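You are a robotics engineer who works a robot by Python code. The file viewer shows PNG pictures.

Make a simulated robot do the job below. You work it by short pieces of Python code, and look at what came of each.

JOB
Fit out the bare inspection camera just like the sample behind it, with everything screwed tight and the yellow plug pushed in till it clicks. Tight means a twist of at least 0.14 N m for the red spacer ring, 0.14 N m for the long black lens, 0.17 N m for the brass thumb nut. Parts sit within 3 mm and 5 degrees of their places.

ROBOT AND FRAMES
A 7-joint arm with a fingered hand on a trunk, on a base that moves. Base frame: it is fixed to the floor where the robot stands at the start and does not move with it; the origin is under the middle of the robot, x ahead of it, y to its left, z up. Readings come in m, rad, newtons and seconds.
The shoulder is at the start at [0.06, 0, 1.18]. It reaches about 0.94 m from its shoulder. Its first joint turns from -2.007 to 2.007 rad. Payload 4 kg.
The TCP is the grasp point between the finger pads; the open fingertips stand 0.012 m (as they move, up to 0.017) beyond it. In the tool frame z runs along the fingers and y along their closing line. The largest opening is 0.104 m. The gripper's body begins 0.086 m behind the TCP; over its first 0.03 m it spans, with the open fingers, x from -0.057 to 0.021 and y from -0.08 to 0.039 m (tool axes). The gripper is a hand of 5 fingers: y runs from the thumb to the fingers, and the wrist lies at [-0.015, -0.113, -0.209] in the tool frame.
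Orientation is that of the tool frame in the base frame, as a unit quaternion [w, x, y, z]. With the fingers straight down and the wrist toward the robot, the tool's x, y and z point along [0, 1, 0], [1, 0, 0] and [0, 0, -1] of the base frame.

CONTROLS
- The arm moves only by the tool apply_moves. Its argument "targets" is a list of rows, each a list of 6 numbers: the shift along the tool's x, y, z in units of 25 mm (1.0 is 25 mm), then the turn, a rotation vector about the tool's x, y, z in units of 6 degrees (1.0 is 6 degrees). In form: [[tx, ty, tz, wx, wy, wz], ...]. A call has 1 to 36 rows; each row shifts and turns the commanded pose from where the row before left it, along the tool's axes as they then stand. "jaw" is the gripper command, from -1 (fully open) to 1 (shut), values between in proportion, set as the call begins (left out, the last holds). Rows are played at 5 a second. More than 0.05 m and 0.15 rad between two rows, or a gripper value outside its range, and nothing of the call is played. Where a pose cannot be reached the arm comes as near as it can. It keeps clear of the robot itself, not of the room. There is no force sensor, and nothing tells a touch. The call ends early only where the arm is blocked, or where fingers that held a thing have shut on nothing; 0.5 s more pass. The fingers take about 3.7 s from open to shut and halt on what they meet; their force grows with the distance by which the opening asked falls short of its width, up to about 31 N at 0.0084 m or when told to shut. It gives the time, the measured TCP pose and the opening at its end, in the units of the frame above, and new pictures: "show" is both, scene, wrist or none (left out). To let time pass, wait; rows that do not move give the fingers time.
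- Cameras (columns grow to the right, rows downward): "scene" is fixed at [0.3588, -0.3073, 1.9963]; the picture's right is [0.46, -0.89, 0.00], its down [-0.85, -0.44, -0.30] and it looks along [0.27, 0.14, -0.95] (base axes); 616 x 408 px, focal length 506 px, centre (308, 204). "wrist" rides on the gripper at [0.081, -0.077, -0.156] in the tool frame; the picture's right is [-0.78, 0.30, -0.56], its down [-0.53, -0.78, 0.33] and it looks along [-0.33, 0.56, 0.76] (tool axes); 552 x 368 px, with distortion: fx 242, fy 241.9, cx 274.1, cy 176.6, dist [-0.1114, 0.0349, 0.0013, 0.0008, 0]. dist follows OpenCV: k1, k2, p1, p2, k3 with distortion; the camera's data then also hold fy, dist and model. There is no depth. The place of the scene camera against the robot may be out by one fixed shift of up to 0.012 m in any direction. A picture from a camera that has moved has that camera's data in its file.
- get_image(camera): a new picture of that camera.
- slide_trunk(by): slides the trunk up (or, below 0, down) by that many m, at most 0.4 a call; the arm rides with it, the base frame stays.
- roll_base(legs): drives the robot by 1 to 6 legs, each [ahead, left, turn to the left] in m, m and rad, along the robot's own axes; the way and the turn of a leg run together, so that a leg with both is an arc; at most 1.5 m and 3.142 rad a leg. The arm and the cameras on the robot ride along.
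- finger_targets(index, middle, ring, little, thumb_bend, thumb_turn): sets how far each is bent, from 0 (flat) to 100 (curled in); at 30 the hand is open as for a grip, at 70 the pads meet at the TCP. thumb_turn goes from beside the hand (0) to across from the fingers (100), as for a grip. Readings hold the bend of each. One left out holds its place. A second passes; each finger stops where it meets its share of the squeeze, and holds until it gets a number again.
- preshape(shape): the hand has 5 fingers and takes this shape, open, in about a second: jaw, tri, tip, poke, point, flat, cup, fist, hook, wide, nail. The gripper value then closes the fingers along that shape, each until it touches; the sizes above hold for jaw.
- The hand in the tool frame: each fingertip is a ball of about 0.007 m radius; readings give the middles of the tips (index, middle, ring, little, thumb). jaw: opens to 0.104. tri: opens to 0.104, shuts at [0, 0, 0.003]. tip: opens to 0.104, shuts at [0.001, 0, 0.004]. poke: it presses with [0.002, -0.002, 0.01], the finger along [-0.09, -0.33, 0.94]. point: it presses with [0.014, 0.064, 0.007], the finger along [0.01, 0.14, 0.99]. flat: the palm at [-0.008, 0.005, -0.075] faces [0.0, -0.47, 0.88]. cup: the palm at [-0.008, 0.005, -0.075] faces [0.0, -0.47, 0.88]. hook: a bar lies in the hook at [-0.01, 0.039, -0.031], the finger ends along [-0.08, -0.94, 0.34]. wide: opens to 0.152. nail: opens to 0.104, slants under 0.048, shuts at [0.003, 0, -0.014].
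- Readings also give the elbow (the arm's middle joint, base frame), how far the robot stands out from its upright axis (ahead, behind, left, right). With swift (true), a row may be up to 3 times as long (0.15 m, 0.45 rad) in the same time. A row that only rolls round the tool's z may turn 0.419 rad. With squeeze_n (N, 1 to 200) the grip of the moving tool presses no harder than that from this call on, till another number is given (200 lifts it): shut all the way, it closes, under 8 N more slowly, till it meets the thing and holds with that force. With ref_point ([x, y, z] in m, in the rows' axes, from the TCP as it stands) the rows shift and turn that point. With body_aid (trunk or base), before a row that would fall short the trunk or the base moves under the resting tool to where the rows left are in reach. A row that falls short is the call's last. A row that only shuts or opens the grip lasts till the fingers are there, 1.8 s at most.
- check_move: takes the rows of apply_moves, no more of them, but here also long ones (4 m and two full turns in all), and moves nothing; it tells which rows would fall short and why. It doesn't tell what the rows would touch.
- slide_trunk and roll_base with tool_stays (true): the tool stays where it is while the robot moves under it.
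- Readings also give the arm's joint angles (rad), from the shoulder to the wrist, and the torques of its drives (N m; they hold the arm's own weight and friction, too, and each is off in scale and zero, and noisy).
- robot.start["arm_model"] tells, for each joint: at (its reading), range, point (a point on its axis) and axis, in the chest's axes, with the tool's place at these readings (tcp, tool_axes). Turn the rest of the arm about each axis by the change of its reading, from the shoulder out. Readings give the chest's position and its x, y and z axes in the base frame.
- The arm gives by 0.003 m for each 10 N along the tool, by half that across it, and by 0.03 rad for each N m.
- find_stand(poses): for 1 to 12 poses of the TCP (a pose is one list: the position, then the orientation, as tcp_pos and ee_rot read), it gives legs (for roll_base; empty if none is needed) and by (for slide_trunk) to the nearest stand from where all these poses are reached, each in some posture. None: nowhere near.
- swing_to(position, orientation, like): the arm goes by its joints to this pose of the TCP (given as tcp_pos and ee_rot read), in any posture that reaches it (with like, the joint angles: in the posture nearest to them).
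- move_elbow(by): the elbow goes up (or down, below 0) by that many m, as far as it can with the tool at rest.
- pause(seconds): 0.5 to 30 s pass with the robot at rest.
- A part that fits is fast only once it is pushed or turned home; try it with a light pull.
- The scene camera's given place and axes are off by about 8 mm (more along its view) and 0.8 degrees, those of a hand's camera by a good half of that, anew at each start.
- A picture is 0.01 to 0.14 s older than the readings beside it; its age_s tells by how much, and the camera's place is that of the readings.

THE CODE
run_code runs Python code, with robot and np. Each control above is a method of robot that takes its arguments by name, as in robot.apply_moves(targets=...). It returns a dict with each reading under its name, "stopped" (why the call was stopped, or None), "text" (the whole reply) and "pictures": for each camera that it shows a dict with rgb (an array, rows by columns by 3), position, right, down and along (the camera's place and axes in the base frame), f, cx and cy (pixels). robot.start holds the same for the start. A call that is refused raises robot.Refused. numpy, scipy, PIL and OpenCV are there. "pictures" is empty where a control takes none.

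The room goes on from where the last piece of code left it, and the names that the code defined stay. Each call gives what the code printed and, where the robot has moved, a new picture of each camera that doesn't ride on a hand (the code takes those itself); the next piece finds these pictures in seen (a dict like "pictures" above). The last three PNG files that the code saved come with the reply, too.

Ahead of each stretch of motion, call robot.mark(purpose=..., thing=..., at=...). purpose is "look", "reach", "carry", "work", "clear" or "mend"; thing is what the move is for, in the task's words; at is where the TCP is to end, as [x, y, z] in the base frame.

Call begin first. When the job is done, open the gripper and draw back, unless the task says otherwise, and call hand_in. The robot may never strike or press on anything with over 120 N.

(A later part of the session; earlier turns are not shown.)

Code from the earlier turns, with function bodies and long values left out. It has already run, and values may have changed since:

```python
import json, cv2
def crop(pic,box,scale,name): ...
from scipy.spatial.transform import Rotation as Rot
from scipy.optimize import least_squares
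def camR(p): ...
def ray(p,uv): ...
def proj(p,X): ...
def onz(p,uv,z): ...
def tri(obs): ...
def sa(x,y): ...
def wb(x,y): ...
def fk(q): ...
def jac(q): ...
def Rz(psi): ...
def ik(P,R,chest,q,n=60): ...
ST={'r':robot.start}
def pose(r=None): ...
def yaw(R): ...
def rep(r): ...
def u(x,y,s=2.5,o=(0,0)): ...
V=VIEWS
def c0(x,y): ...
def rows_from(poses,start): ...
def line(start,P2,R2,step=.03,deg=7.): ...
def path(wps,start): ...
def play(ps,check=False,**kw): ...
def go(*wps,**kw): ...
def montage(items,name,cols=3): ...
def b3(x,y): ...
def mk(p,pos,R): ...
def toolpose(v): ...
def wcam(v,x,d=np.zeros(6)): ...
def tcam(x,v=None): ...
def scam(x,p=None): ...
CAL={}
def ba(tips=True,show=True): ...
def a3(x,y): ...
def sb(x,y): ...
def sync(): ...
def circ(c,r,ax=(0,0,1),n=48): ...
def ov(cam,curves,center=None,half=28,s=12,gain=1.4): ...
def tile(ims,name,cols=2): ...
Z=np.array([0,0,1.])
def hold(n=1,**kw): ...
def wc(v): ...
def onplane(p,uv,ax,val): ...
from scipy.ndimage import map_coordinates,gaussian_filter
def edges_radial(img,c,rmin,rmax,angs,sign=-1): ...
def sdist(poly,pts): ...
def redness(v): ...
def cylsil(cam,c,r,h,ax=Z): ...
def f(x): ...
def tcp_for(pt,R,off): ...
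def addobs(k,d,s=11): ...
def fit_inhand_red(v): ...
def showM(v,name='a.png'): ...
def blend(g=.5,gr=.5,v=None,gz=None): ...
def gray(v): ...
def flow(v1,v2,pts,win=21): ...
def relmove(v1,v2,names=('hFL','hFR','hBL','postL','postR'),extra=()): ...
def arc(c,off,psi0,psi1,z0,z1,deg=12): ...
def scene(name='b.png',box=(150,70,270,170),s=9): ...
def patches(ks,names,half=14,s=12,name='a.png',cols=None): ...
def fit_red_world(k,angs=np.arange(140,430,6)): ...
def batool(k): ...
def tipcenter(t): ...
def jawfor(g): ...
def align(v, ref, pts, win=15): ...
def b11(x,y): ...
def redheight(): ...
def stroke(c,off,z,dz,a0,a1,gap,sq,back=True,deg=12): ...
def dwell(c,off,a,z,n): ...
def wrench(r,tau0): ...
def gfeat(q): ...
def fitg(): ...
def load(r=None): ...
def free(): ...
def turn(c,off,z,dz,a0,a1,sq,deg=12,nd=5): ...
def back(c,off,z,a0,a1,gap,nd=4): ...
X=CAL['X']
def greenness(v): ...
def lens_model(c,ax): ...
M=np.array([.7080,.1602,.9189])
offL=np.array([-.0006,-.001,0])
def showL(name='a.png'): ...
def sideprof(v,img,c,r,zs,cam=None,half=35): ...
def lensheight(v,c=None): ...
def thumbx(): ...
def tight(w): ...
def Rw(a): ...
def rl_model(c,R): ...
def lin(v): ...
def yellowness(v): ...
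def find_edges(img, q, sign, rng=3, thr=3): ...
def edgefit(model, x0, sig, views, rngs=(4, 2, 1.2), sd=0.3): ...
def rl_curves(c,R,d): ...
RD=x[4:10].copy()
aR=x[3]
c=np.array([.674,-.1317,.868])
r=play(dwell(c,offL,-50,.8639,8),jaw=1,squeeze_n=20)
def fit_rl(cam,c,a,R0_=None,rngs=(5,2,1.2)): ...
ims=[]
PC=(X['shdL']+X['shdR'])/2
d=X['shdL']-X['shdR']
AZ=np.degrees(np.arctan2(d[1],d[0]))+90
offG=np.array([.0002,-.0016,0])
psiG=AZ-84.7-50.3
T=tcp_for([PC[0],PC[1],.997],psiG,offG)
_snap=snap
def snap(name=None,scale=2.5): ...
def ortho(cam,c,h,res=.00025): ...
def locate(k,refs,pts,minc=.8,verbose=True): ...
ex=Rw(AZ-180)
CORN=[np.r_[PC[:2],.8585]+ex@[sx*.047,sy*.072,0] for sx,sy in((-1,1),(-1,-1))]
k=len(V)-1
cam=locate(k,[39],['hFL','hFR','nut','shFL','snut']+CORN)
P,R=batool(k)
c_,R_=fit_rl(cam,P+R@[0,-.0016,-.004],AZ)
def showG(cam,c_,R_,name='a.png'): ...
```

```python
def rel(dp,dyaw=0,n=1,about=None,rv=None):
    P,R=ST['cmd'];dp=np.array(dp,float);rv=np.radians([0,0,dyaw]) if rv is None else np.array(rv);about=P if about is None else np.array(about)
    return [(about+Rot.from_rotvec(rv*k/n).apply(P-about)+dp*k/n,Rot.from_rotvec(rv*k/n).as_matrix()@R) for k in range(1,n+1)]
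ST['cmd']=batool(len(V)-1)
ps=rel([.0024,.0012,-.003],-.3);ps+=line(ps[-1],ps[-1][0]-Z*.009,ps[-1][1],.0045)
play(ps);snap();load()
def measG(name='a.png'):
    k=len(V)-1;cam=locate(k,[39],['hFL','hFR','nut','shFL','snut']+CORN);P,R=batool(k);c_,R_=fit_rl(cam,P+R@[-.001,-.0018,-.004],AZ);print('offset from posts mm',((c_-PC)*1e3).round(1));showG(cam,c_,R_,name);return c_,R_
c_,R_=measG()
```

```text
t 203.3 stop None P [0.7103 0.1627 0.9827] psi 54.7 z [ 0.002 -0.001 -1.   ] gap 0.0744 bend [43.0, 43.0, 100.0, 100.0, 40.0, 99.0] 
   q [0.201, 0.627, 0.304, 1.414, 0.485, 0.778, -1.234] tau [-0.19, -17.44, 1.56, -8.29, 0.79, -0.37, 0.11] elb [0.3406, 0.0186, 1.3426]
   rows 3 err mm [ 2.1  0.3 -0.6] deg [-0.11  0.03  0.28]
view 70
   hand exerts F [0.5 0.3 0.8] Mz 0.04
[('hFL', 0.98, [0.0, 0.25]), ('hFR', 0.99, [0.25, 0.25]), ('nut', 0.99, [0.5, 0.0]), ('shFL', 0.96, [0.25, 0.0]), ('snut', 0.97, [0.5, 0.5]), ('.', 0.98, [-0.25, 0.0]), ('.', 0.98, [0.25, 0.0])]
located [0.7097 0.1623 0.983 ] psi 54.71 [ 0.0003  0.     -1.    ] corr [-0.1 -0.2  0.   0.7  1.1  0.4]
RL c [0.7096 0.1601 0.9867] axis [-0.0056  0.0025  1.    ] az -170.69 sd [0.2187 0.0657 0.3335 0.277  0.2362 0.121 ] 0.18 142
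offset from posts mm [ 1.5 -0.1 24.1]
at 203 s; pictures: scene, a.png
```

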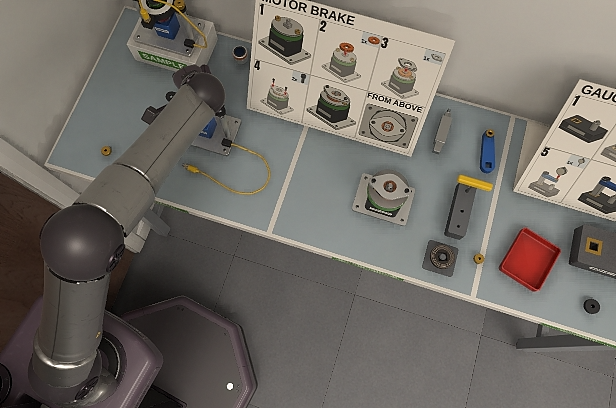

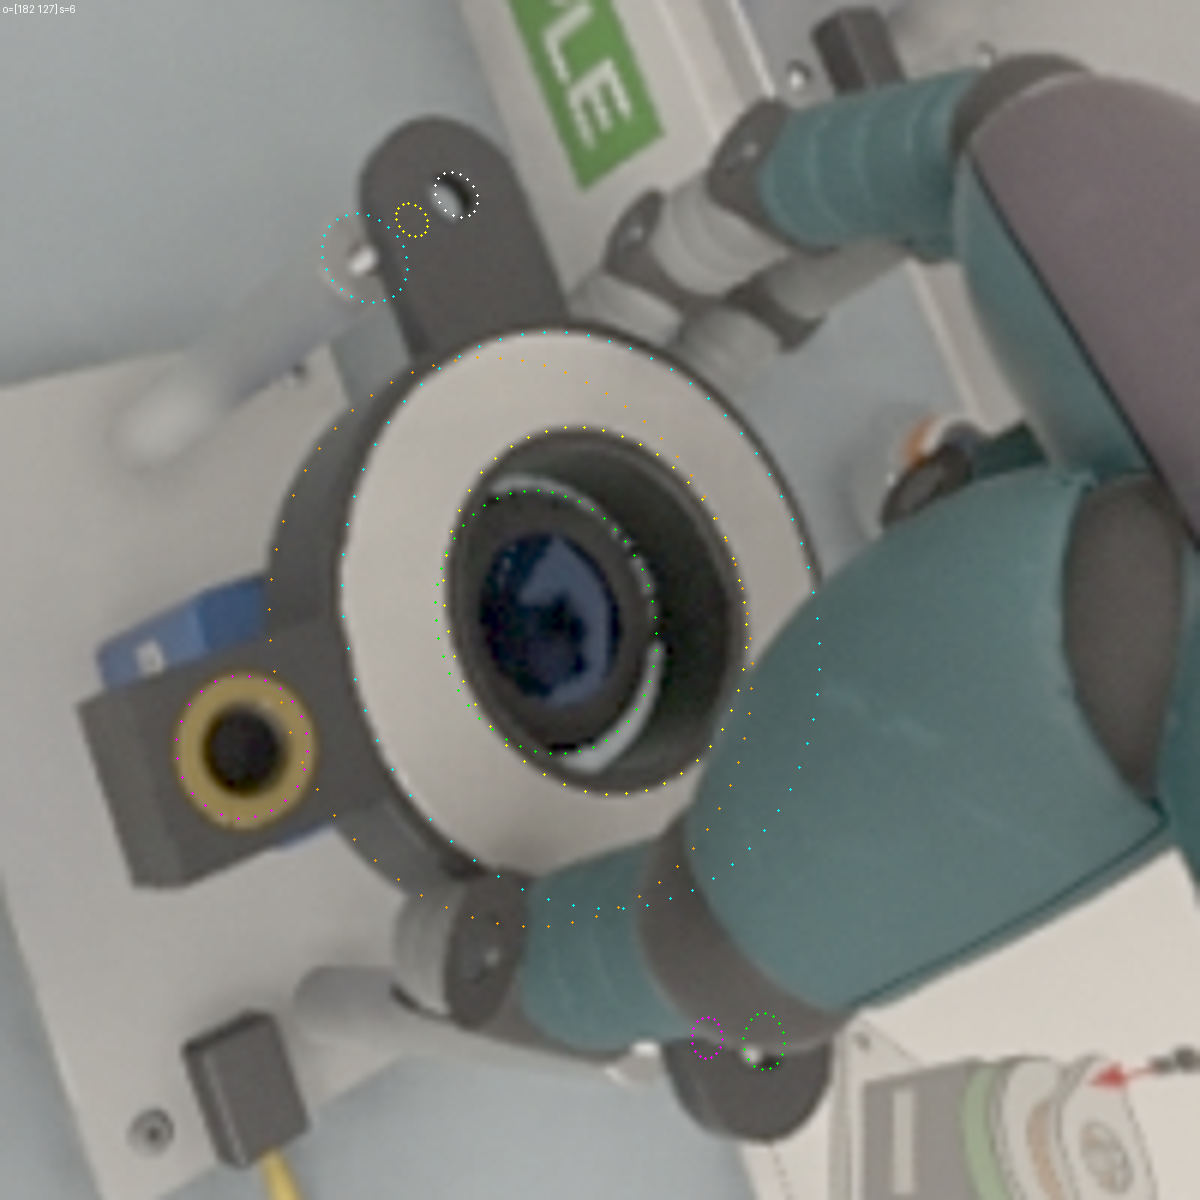

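```python
ps=rel([-.0012,0,-.001]);ps+=line(ps[-1],ps[-1][0]-Z*.0055,ps[-1][1],.002)
play(ps);snap();load();c_,R_=measG()
```

```text
t 204.4 stop None P [0.7091 0.163  0.9777] psi 54.7 z [ 0.001  0.002 -1.   ] gap 0.0744 bend [43.0, 43.0, 100.0, 100.0, 40.0, 99.0] 
   q [0.202, 0.634, 0.307, 1.421, 0.487, 0.768, -1.241] tau [0.08, -17.16, 1.62, -8.28, 0.74, -0.44, 0.09] elb [0.3411, 0.0175, 1.3398]
   rows 4 err mm [2.1 0.6 0.9] deg [0.03 0.1  0.28]
view 71
   hand exerts F [0.9 0.2 0.3] Mz 0.05
[('hFL', 0.97, [0.25, -0.25]), ('hFR', 0.99, [0.0, 0.0]), ('nut', 0.99, [0.5, 0.0]), ('shFL', 0.94, [0.75, 0.0]), ('snut', 0.97, [0.5, -0.5]), ('.', 0.97, [0.25, 0.0]), ('.', 0.97, [0.0, -0.5])]
located [0.7089 0.1625 0.978 ] psi 54.78 [ 0.0006  0.0009 -1.    ] corr [-0.1  0.3  0.  -0.3  0.3  1.5]
RL c [0.709  0.1602 0.9814] axis [ 0.0065 -0.0104  0.9999] az -170.31 sd [0.2408 0.0759 0.3642 0.2723 0.2418 0.1473] 0.2 147
offset from posts mm [ 0.9 -0.  18.8]
at 204 s; pictures: scene, a.png
```

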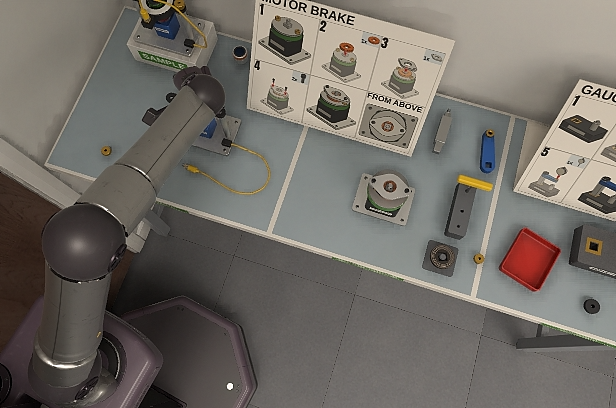

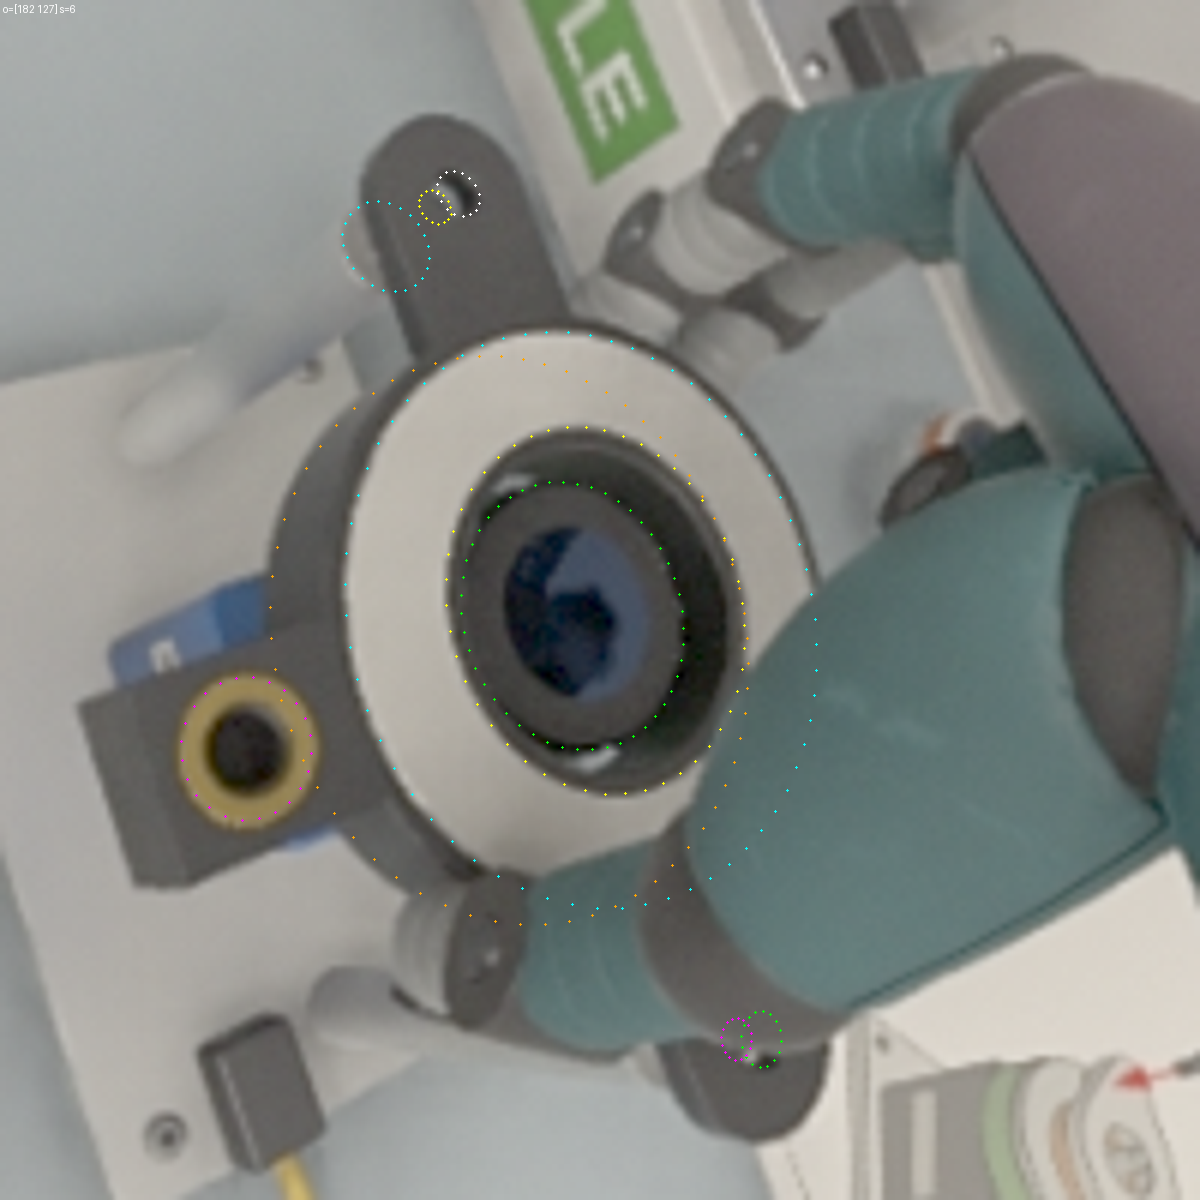

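```python
ps=rel([-.0009,0,-.0003]);ps+=line(ps[-1],ps[-1][0]-Z*.004,ps[-1][1],.002)
play(ps);snap();load();c_,R_=measG()
```

```text
t 205.3 stop None P [0.7091 0.1618 0.9748] psi 54.7 z [ 0.002 -0.001 -1.   ] gap 0.0744 bend [43.0, 43.0, 100.0, 100.0, 40.0, 99.0] 
   q [0.206, 0.635, 0.309, 1.428, 0.489, 0.757, -1.248] tau [-0.12, -17.3, 1.65, -7.89, 0.75, -0.36, 0.1] elb [0.3411, 0.0175, 1.3398]
   rows 3 err mm [ 3.  -0.6  2.3] deg [-0.11  0.03  0.28]
view 72
   hand exerts F [0.4 0.3 0.3] Mz 0.05
[('hFL', 0.98, [0.5, -0.75]), ('hFR', 0.99, [0.5, -0.25]), ('nut', 0.99, [0.75, -0.5]), ('shFL', 0.95, [0.75, -0.75]), ('snut', 0.97, [0.25, -1.0]), ('.', 0.98, [0.0, -0.75]), ('.', 0.98, [0.5, -0.75])]
located [0.7083 0.1625 0.9745] psi 54.68 [ 0.0011 -0.0005 -1.    ] corr [-0.5  0.7  0.1 -0.1  0.1  0.8]
RL c [0.7083 0.1603 0.978 ] axis [-0.006   0.0005  1.    ] az -169.93 sd [0.2395 0.0758 0.3679 0.2792 0.2437 0.1132] 0.16 147
offset from posts mm [ 0.2 -0.  15.3]
at 205 s; pictures: scene, a.png
```

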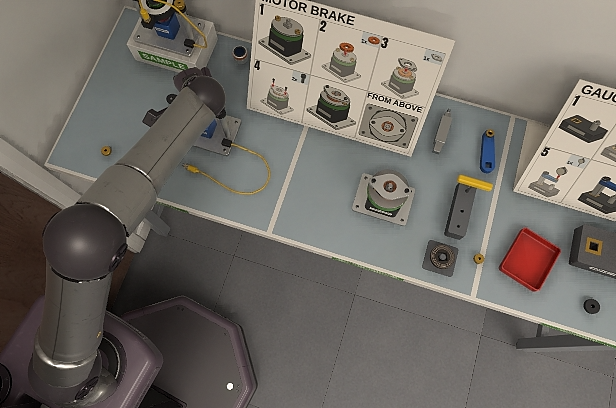

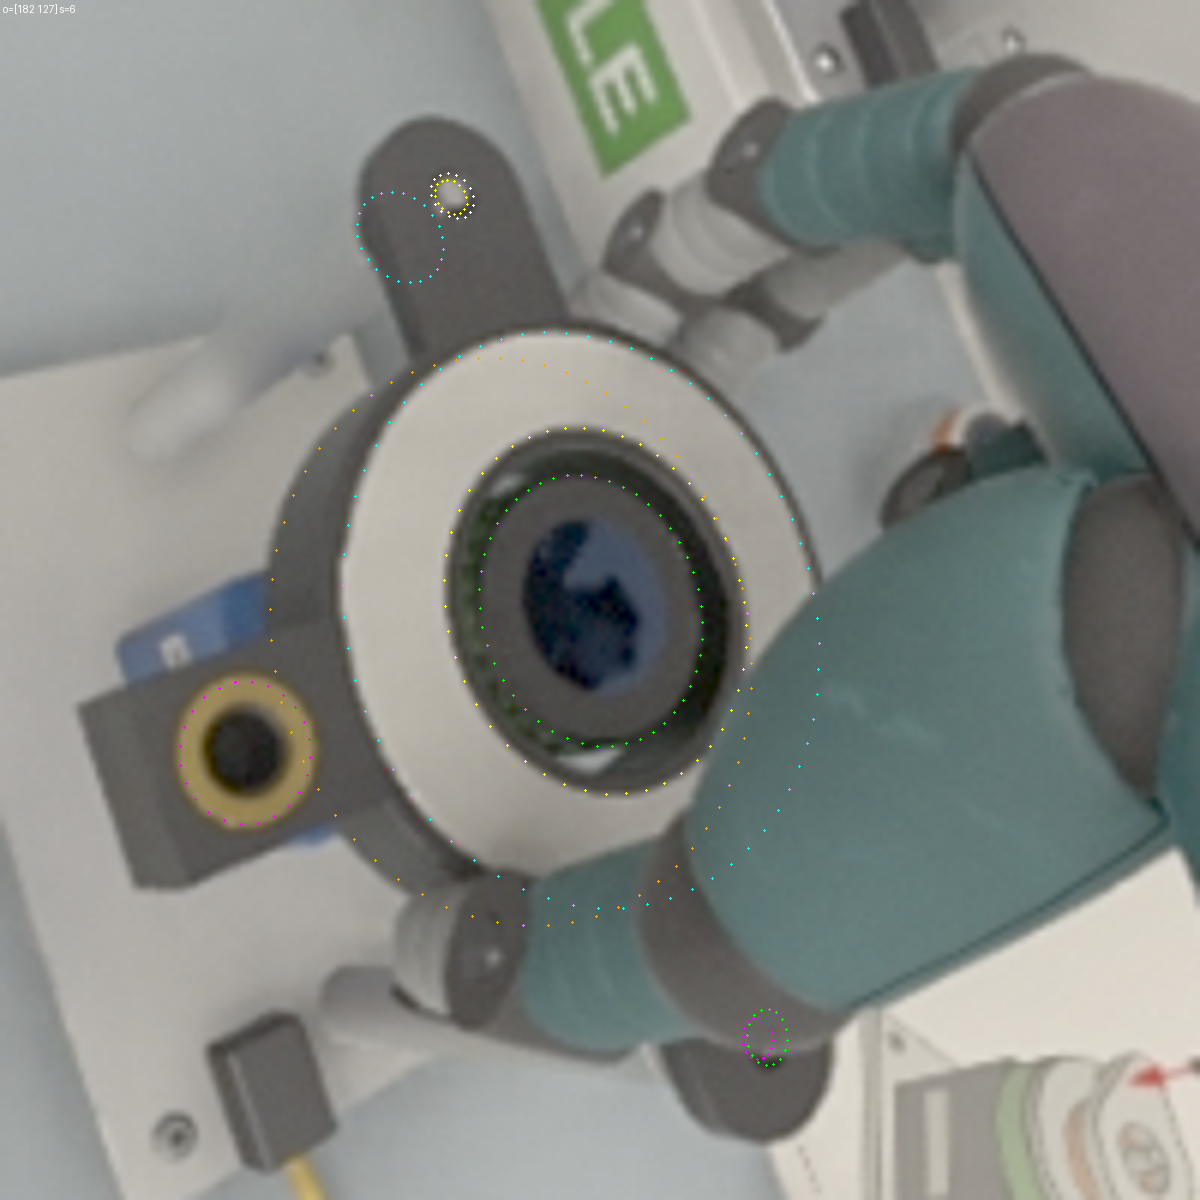

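```python
play(rel([0,0,-.0098],n=4));snap();load();c_,R_=measG()
```

```text
t 206.4 stop None P [0.7083 0.162  0.9658] psi 54.7 z [ 0.  0. -1.] gap 0.0744 bend [43.0, 43.0, 100.0, 100.0, 40.0, 99.0] 
   q [0.209, 0.648, 0.314, 1.442, 0.494, 0.738, -1.262] tau [0.07, -17.65, 1.37, -8.06, 0.66, -0.28, 0.1] elb [0.3465, 0.017, 1.3398]
   rows 4 err mm [ 2.2 -0.4  3.1] deg [-0.08  0.14  0.28]
view 73
   hand exerts F [-0.  -0.4  1. ] Mz 0.04
[('hFL', 0.99, [0.5, -0.25]), ('hFR', 0.98, [0.5, -0.25]), ('nut', 0.99, [0.25, -0.25]), ('shFL', 0.89, [1.25, 0.5]), ('snut', 0.96, [2.0, 0.75]), ('.', 0.98, [0.25, -0.5]), ('.', 0.96, [0.5, -1.0])]
located [0.7074 0.1625 0.9647] psi 54.73 [-0.0002  0.0002 -1.    ] corr [-0.3  0.4 -0.4  0.3  0.7 -0.3]
RL c [0.7076 0.1603 0.9684] axis [ 0.0035 -0.0011  1.    ] az -169.69 sd [0.2436 0.0766 0.3738 0.2881 0.2493 0.1021] 0.2 143
offset from posts mm [-0.5  0.   5.7]
at 206 s; pictures: scene, a.png
```

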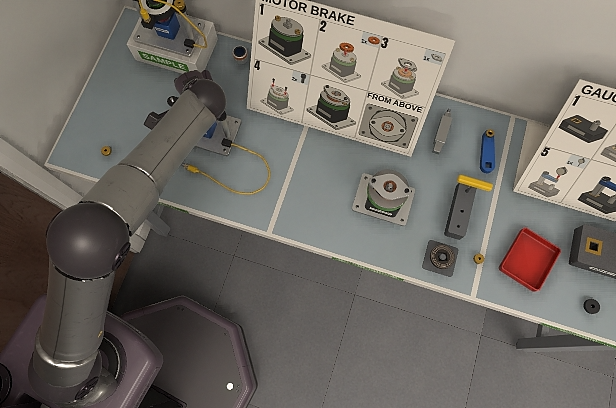

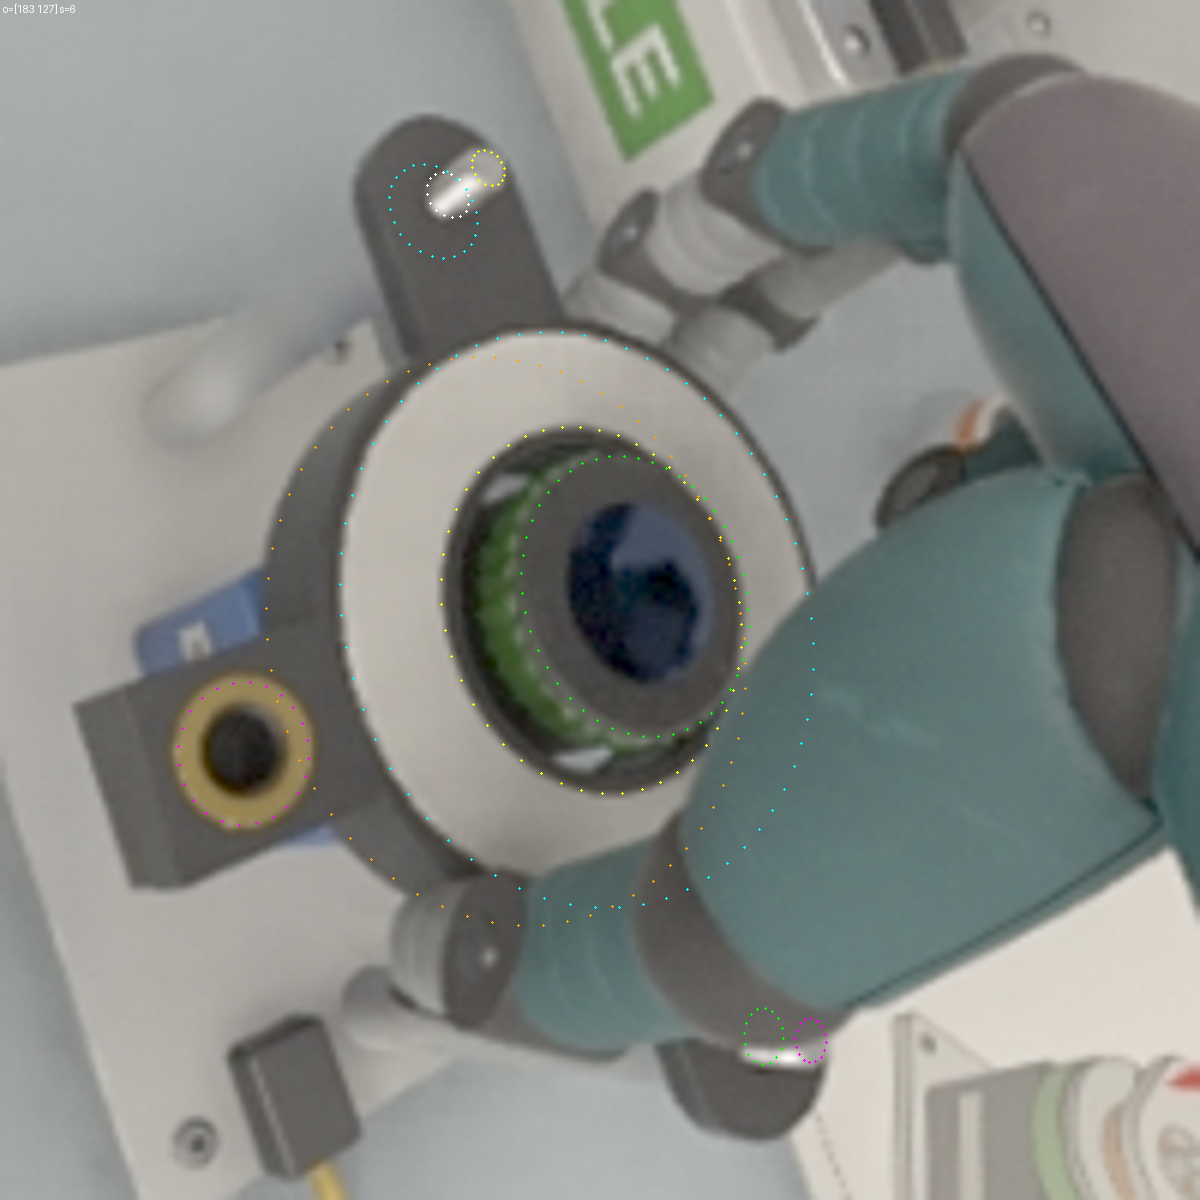

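```python
play(rel([0,0,-.0013]));load()
robot.mark(purpose='clear',thing='ring light',at=[.70,.17,1.005])
ps=rel([0,0,.001],n=4);P0=ps[-1][0];ps+=path([([P0[0],P0[1],.99],55,.014),([.70,.17,1.003],55)],ps[-1])
play(ps,jaw=jawfor(.09));snap('c.png');free()
k=len(V)-1;cam=locate(k,[39],['hFL','hFR','nut','shFL','snut']+CORN);cG,RG=fit_rl(cam,PC+Z*.005,AZ)
blend(.8,.4,{'TP':batool(k)})
N1=X['nut'].copy();offN=np.array([0,-.0015,0])
robot.mark(purpose='reach',thing='brass thumb nut',at=[float(N1[0]),float(N1[1]),.864])
go(([.63,.25,1.0],55,.028),([.56,.328,.945],55,.026),(tcp_for([N1[0],N1[1],.90],55,offN),55,.017),jaw=jawfor(.040))
snap('a.png');free()
def nut_model(c,ax=Z): return [circ(c,.003,ax,24),circ(c-ax*.0007,.0118,ax),circ(c-ax*.0095,.0118,ax)]
tile([ov(wc(V[k]),nut_model(N1),half=24,s=12) for k in (len(V)-1,39)],'b.png')
```

```text
t 206.9 stop None P [0.7081 0.1621 0.9654] psi 54.6 z [ 0.003  0.001 -1.   ] gap 0.0744 bend [43.0, 43.0, 100.0, 100.0, 40.0, 99.0] 
   q [0.209, 0.646, 0.316, 1.445, 0.496, 0.733, -1.264] tau [-1.11, -17.35, 1.58, -6.48, 0.52, 0.2, 0.19] elb [0.3416, 0.0146, 1.3358]
   rows 1 err mm [ 2.  -0.3  4. ] deg [-0.   -0.01  0.18]
   hand exerts F [-2.6  0.4  0. ] Mz -0.02
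t 209.4 stop None P [0.7041 0.172  1.0042] psi 55.1 z [-0.001 -0.002 -1.   ] gap 0.0923 bend [35.0, 35.0, 95.0, 97.0, 34.0, 98.0] 
   q [0.188, 0.588, 0.305, 1.408, 0.471, 0.81, -1.196] tau [-0.05, -17.14, 0.95, -7.92, 0.64, -0.22, 0.14] elb [0.3304, 0.0244, 1.3516]
   rows 7 err mm [4.1 2.  1.2] deg [-0.11  0.03  0.09]
view 74
[('hFL', 0.98, [-0.5, 0.25]), ('hFR', 0.99, [-0.25, 0.0]), ('nut', 0.99, [-0.5, 0.5]), ('shFL', 0.95, [0.0, 0.5]), ('snut', 0.98, [0.75, 0.5]), ('.', 0.97, [-0.75, -0.25]), ('.', 0.98, [-0.5, -0.5])]
located [0.704 0.171 1.004] psi 55.15 [ 0.0011 -0.0021 -1.    ] corr [ 0.5  0.  -0.5  0.  -0.4  0.2]
RL c [0.7078 0.1604 0.968 ] axis [ 0.0014 -0.0023  1.    ] az -170.10 sd [0.2261 0.0557 0.4018 0.2929 0.2834 0.1335] 0.19 158
t 212.5 stop None P [0.5477 0.3427 0.8983] psi 55.1 z [-0.003 -0.001 -1.   ] gap 0.0405 bend [55.0, 55.0, 95.0, 96.0, 54.0, 100.0] 
   q [-0.105, 0.527, 0.443, 1.925, 0.51, 0.187, -1.007] tau [0.23, -12.96, 1.34, -6.51, 0.14, -0.4, 0.14] elb [0.3144, 0.0792, 1.3617]
   rows 12 err mm [ 0.2 -0.1 -1.7] deg [-0.07  0.14  0.09]
view 75
at 213 s; pictures: scene, c.png, a.png, b.png
```

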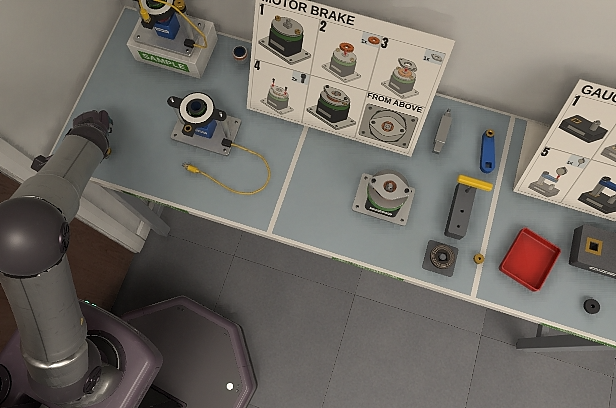

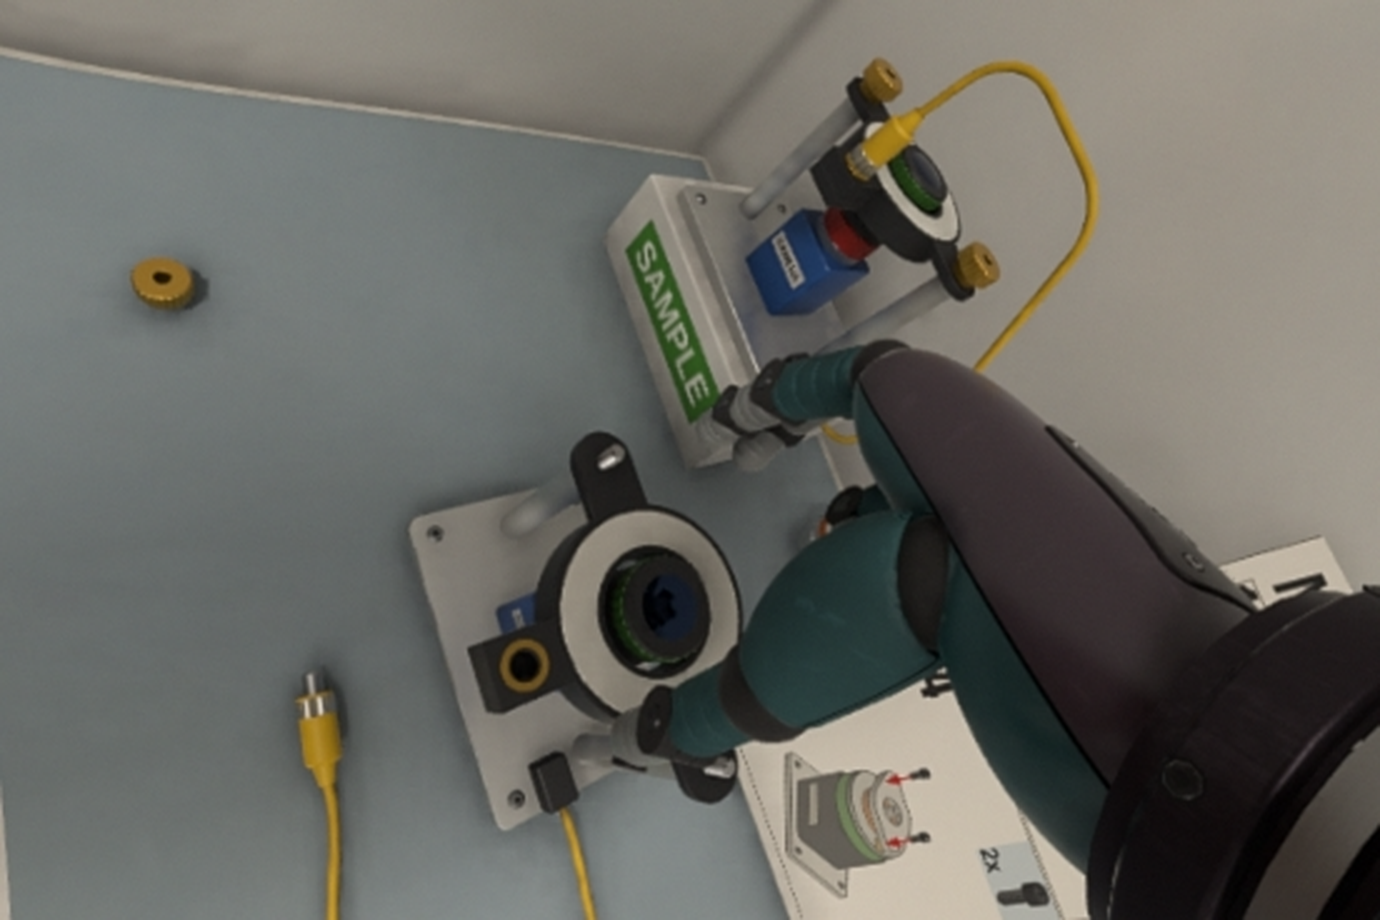

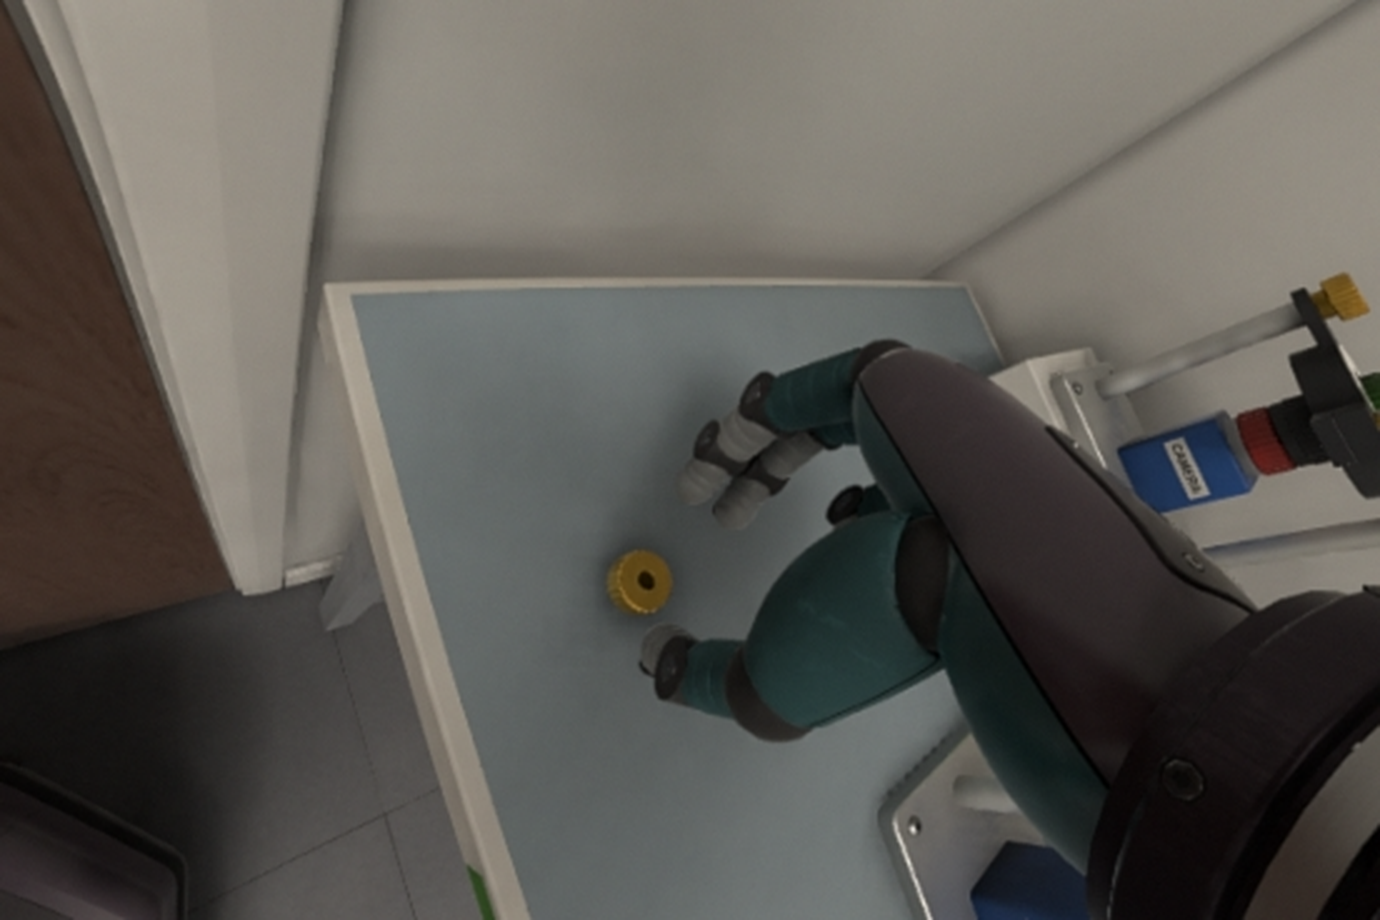

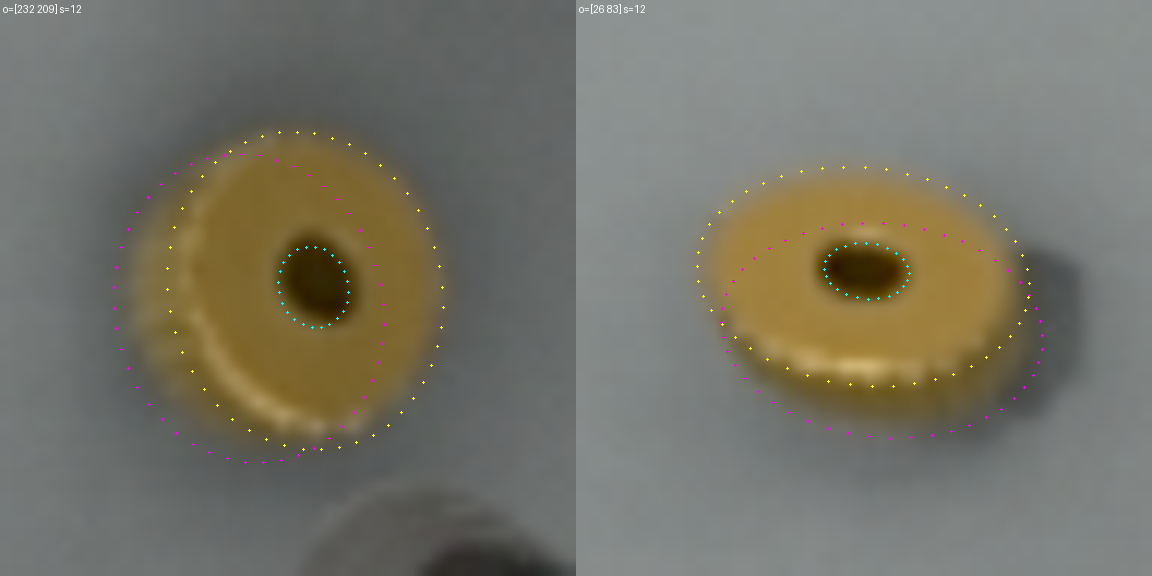

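```python
blend(.5,.3,V[-1])
c=N1+[.0002,.0003,0]
go((tcp_for([c[0],c[1],.864],55,offN),55,.012));snap()
def nut_model(c,ax=Z): return [circ(c,.003,ax,24),circ(c-ax*.0007,.011,ax),circ(c-ax*.0093,.011,ax)]
dz=.864-V[-1]['TP'][0][2];print(dz)
blend(.3,0,V[-1],gz=.6)
r=play(dwell(c,offN,55,.8639,7),jaw=1,squeeze_n=15);snap();load();print(np.array(r['fingertips'])[[0,1,4]].ravel(),tipcenter(r['fingertips']))
tile([ov(wc(V[k]),nut_model(N1),half=44,s=8) for k in (len(V)-2,len(V)-1)],'b.png')
```

```text
t 214.0 stop None P [0.5455 0.3426 0.8633] psi 55.2 z [-0.001 -0.004 -1.   ] gap 0.0405 bend [55.0, 55.0, 95.0, 96.0, 54.0, 100.0] 
   q [-0.072, 0.623, 0.496, 1.936, 0.499, 0.091, -1.045] tau [0.24, -14.21, 1.65, -6.33, 0.05, -0.32, 0.11] elb [0.342, 0.0736, 1.3442]
   rows 3 err mm [-2.2 -0.5 -0.7] deg [-0.22  0.07  0.2 ]
view 76
0.000707571894271064
t 217.2 stop None P [0.549  0.3423 0.865 ] psi 55.2 z [-0.001 -0.004 -1.   ] gap 0.0149 bend [67.0, 66.0, 100.0, 100.0, 62.0, 100.0] 
   q [-0.068, 0.621, 0.492, 1.929, 0.497, 0.099, -1.045] tau [-0.28, -14.46, 1.66, -5.78, 0.12, -0.45, 0.12] elb [0.3413, 0.0728, 1.3446]
   rows 7 err mm [ 1.3 -0.8  1.1] deg [-0.22  0.07  0.2 ]
view 77
   hand exerts F [-0.1 -0.3  0.4] Mz 0.01
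[ 0.0094  0.0108  0.0041 -0.0091  0.012   0.0031  0.0003 -0.0175  0.0023] (array([-0.0007, -0.0016]), np.float64(0.015962596080114563))
at 217 s; pictures: scene, b.png
```

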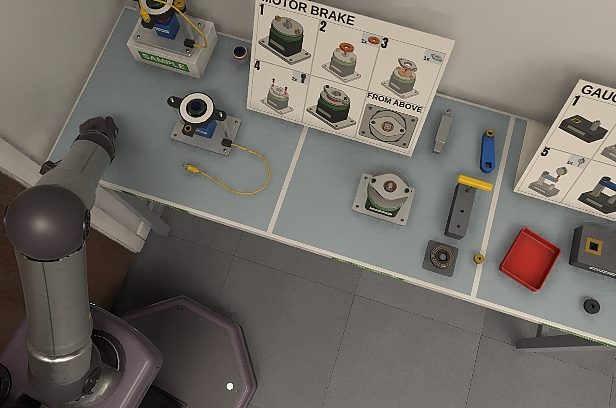

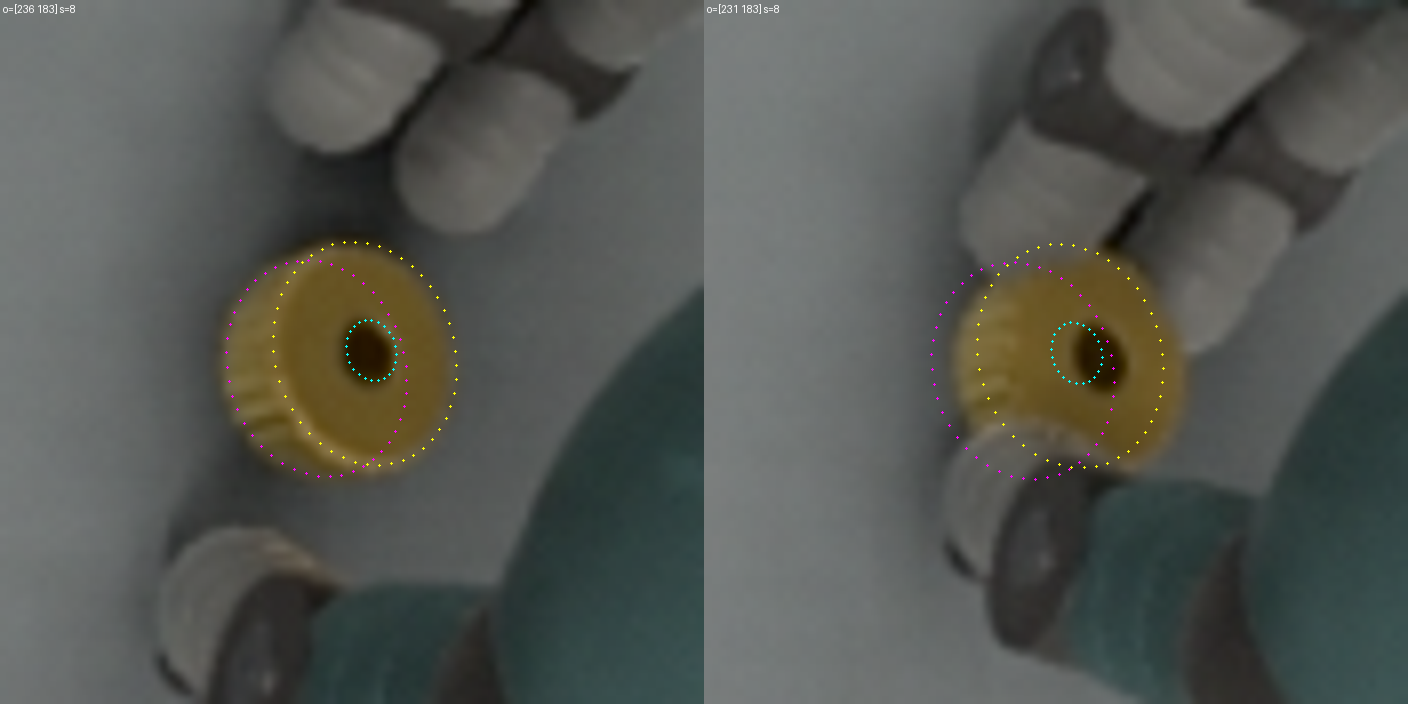

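```python
print('door frame',[onz(wc(V[75]),u(*q),0) for q in ((243,594),(283,588),(335,575))])
SL=np.r_[X['shdL'][:2],.9775];SR=np.r_[X['shdR'][:2],.9775]
blend(.4,.3,V[-1]);offN=np.array([-.0007,-.0016,0])
T=tcp_for([SL[0],SL[1],1.0],115,offN)
robot.mark(purpose='carry',thing='brass thumb nut',at=[float(T[0]),float(T[1]),.988])
go(([.552,.338,.90],58,.018),([.61,.29,.98],82,.03,8),([.68,.232,1.018],110,.028,8),([T[0],T[1],1.012],115,.014),(T,115,.006))
snap('a.png');load();print(np.array(ST['r']['fingertips'])[[0,1,4]].ravel(),tipcenter(ST['r']['fingertips']))
k=len(V)-1
CORN=[np.r_[PC[:2],.8585]+ex@[sx*.047,sy*.072,0] for sx,sy in((-1,1),(-1,-1),(1,-1))]
SK=cG+RG@[RD[2],0,0];CAL['X']['SK']=SK;print(SK)
cam=locate(k,[43,74],['hFL','hFR','hBR','SK','shFL','snut']+CORN);P,R=batool(k)
cn=P+R@[-.0007,-.0016,0];print(cn-SL)
tile([ov(cam,nut_model(cn)+[circ(SL,.0025,n=20),circ(SL-Z*.0098,.003,n=20)],half=44,s=12)],'b.png')
```

```text
door frame [array([0.3931, 0.4733, 0.    ]), array([0.4447, 0.4756, 0.    ]), array([0.5166, 0.4868, 0.    ])]
t 220.7 stop None P [0.6985 0.2159 1.0019] psi 114.8 z [-0.003  0.003 -1.   ] gap 0.013 bend [68.0, 66.0, 100.0, 100.0, 63.0, 100.0] 
   q [0.127, 0.96, 0.553, 0.84, 0.192, 1.553, -1.777] tau [0.14, -21.54, 2.28, -7.42, 0.94, 0.13, 0.08] elb [0.4217, 0.0235, 1.2613]
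   rows 15 err mm [ 1.5 -2.5  1.9] deg [ 0.2   0.16 -0.18]
view 78
   hand exerts F [ 0.4 -0.2  1. ] Mz 0.04
[ 0.0078  0.0104  0.0037 -0.0085  0.0114  0.0035 -0.0002 -0.0174  0.0029] (array([-0.0011, -0.0021]), np.float64(0.015352522475774533))
[0.6564 0.1514 0.9681]
[('hFL', 0.98, [0.5, -1.5]), ('hFR', 0.98, [0.5, -1.25]), ('hBR', 0.42, [5.0, -0.25]), ('SK', 0.98, [0.5, -1.25]), ('shFL', 0.4, [4.0, -0.75]), ('snut', 0.5, [-5.0, 5.0]), ('.', 0.96, [0.25, -1.0]), ('.', 0.98, [0.5, -1.5]), ('.', 0.51, [-5.0, -2.0])]
located [0.6977 0.2178 1.0023] psi 114.74 [-0.0009  0.0037 -1.    ] corr [-0.4  1.3 -0.2  0.5 -0.1 -0.4]
[ 0.0007 -0.0006  0.0248]
at 221 s; pictures: scene, a.png, b.png
```

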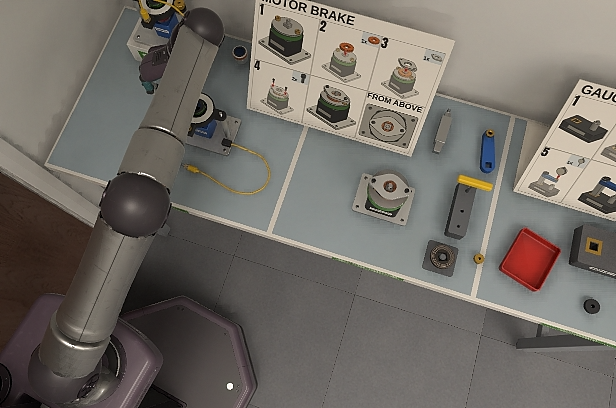

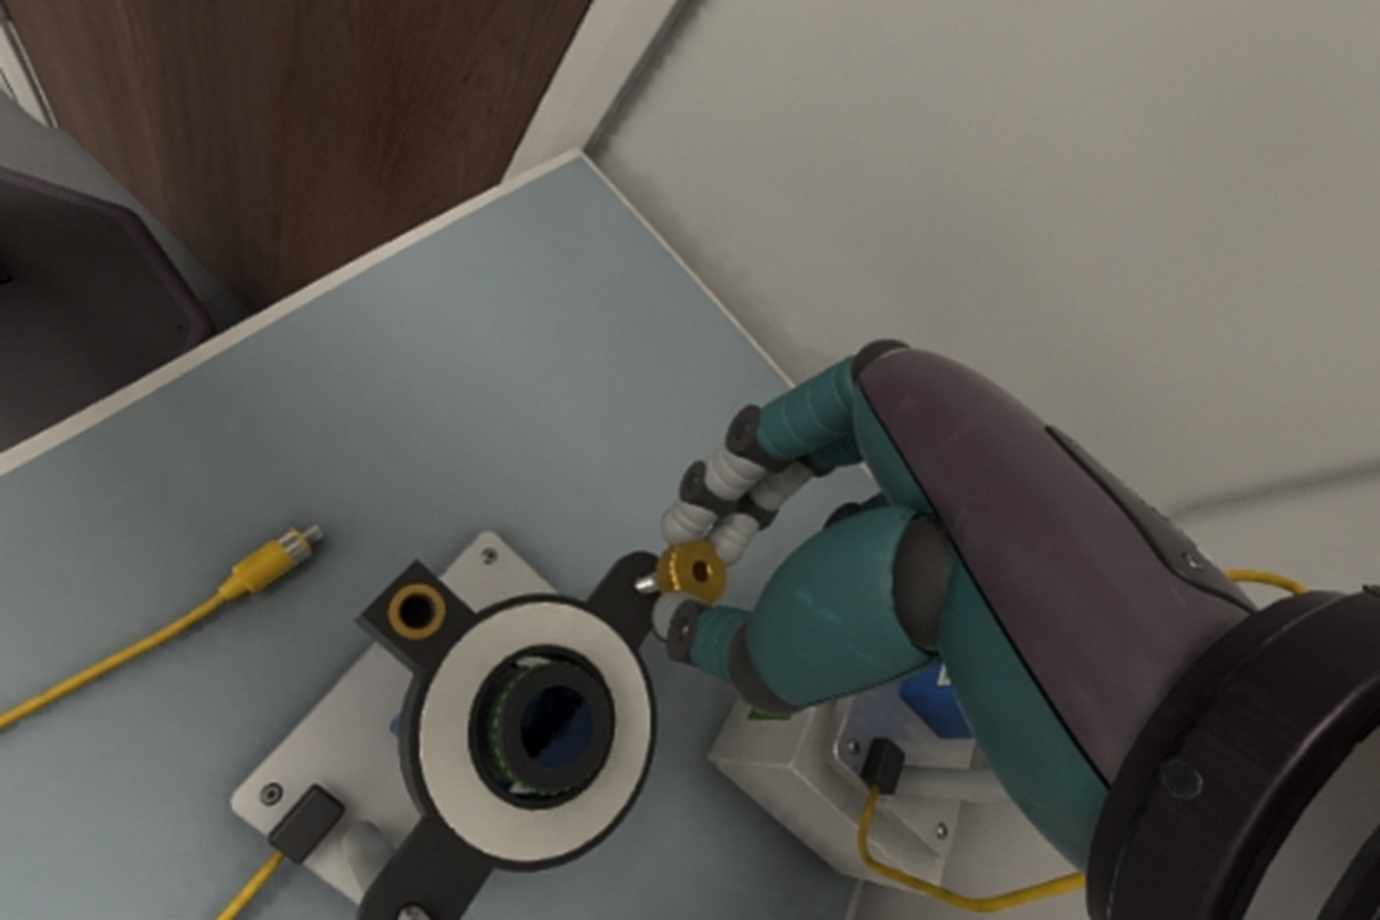

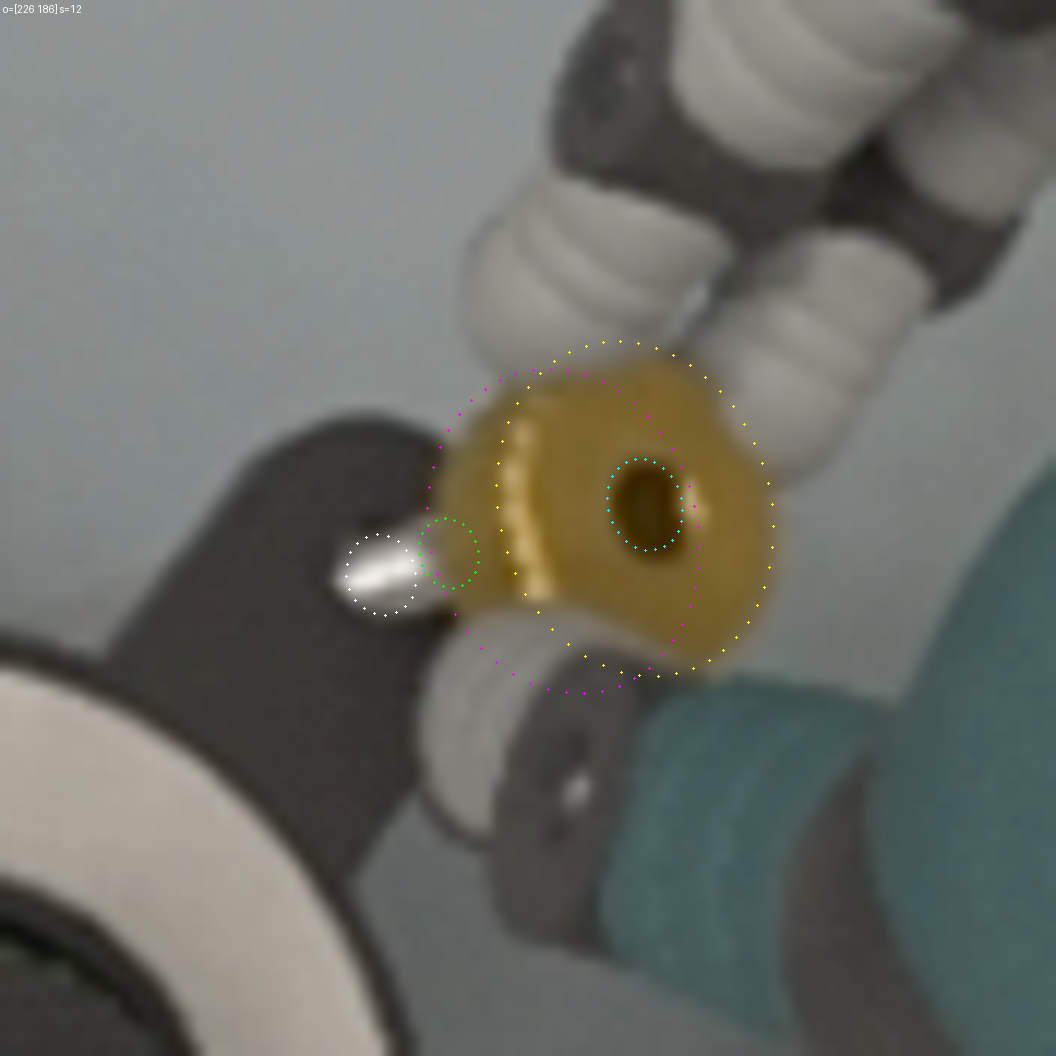

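```python
ST['cmd']=batool(len(V)-1);offN=np.array([-.0011,-.0021,0])
ps=rel([-.0012,.0008,-.003]);ps+=line(ps[-1],ps[-1][0]-Z*.0055,ps[-1][1],.003)
play(ps);snap();load()
def measN(S,refs,pts,name='b.png'):
    k=len(V)-1;cam=locate(k,refs,pts,verbose=False);P,R=batool(k);c,rr=tipcenter(V[k]['tips']);cn=P+R@np.r_[c,0];print('tips centre',c,round(rr,4),'nut-stud mm',((cn-S)*1e3).round(1))
    ov(cam,nut_model(np.r_[S[:2],P[2]])+[circ(S,.0025,n=20),circ(S-Z*.0098,.003,n=20)],half=40,s=10).save(name)
LP=['hFL','hFR','SK','shFR']+CORN[:2]
measN(SL,[78],LP)
```

```text
t 221.7 stop None P [0.6957 0.2177 0.9939] psi 114.7 z [-0.003  0.003 -1.   ] gap 0.013 bend [68.0, 66.0, 100.0, 100.0, 63.0, 100.0] 
   q [0.133, 0.96, 0.553, 0.869, 0.192, 1.525, -1.785] tau [-0.15, -21.36, 2.59, -7.13, 0.94, 0.08, 0.11] elb [0.4226, 0.02, 1.2621]
   rows 3 err mm [-0.8 -0.9  0.1] deg [-0.01  0.11 -0.03]
view 79
   hand exerts F [0.2 0.2 0.6] Mz 0.01
located [0.6954 0.2186 0.9934] psi 114.72 [-0.0013  0.0034 -1.    ] corr [-0.7 -0.1  0.1  0.2 -0.2 -0.7]
tips centre [-0.0011 -0.0021] 0.0154 nut-stud mm [-1.  -0.  15.9]
at 222 s; pictures: scene, b.png
```

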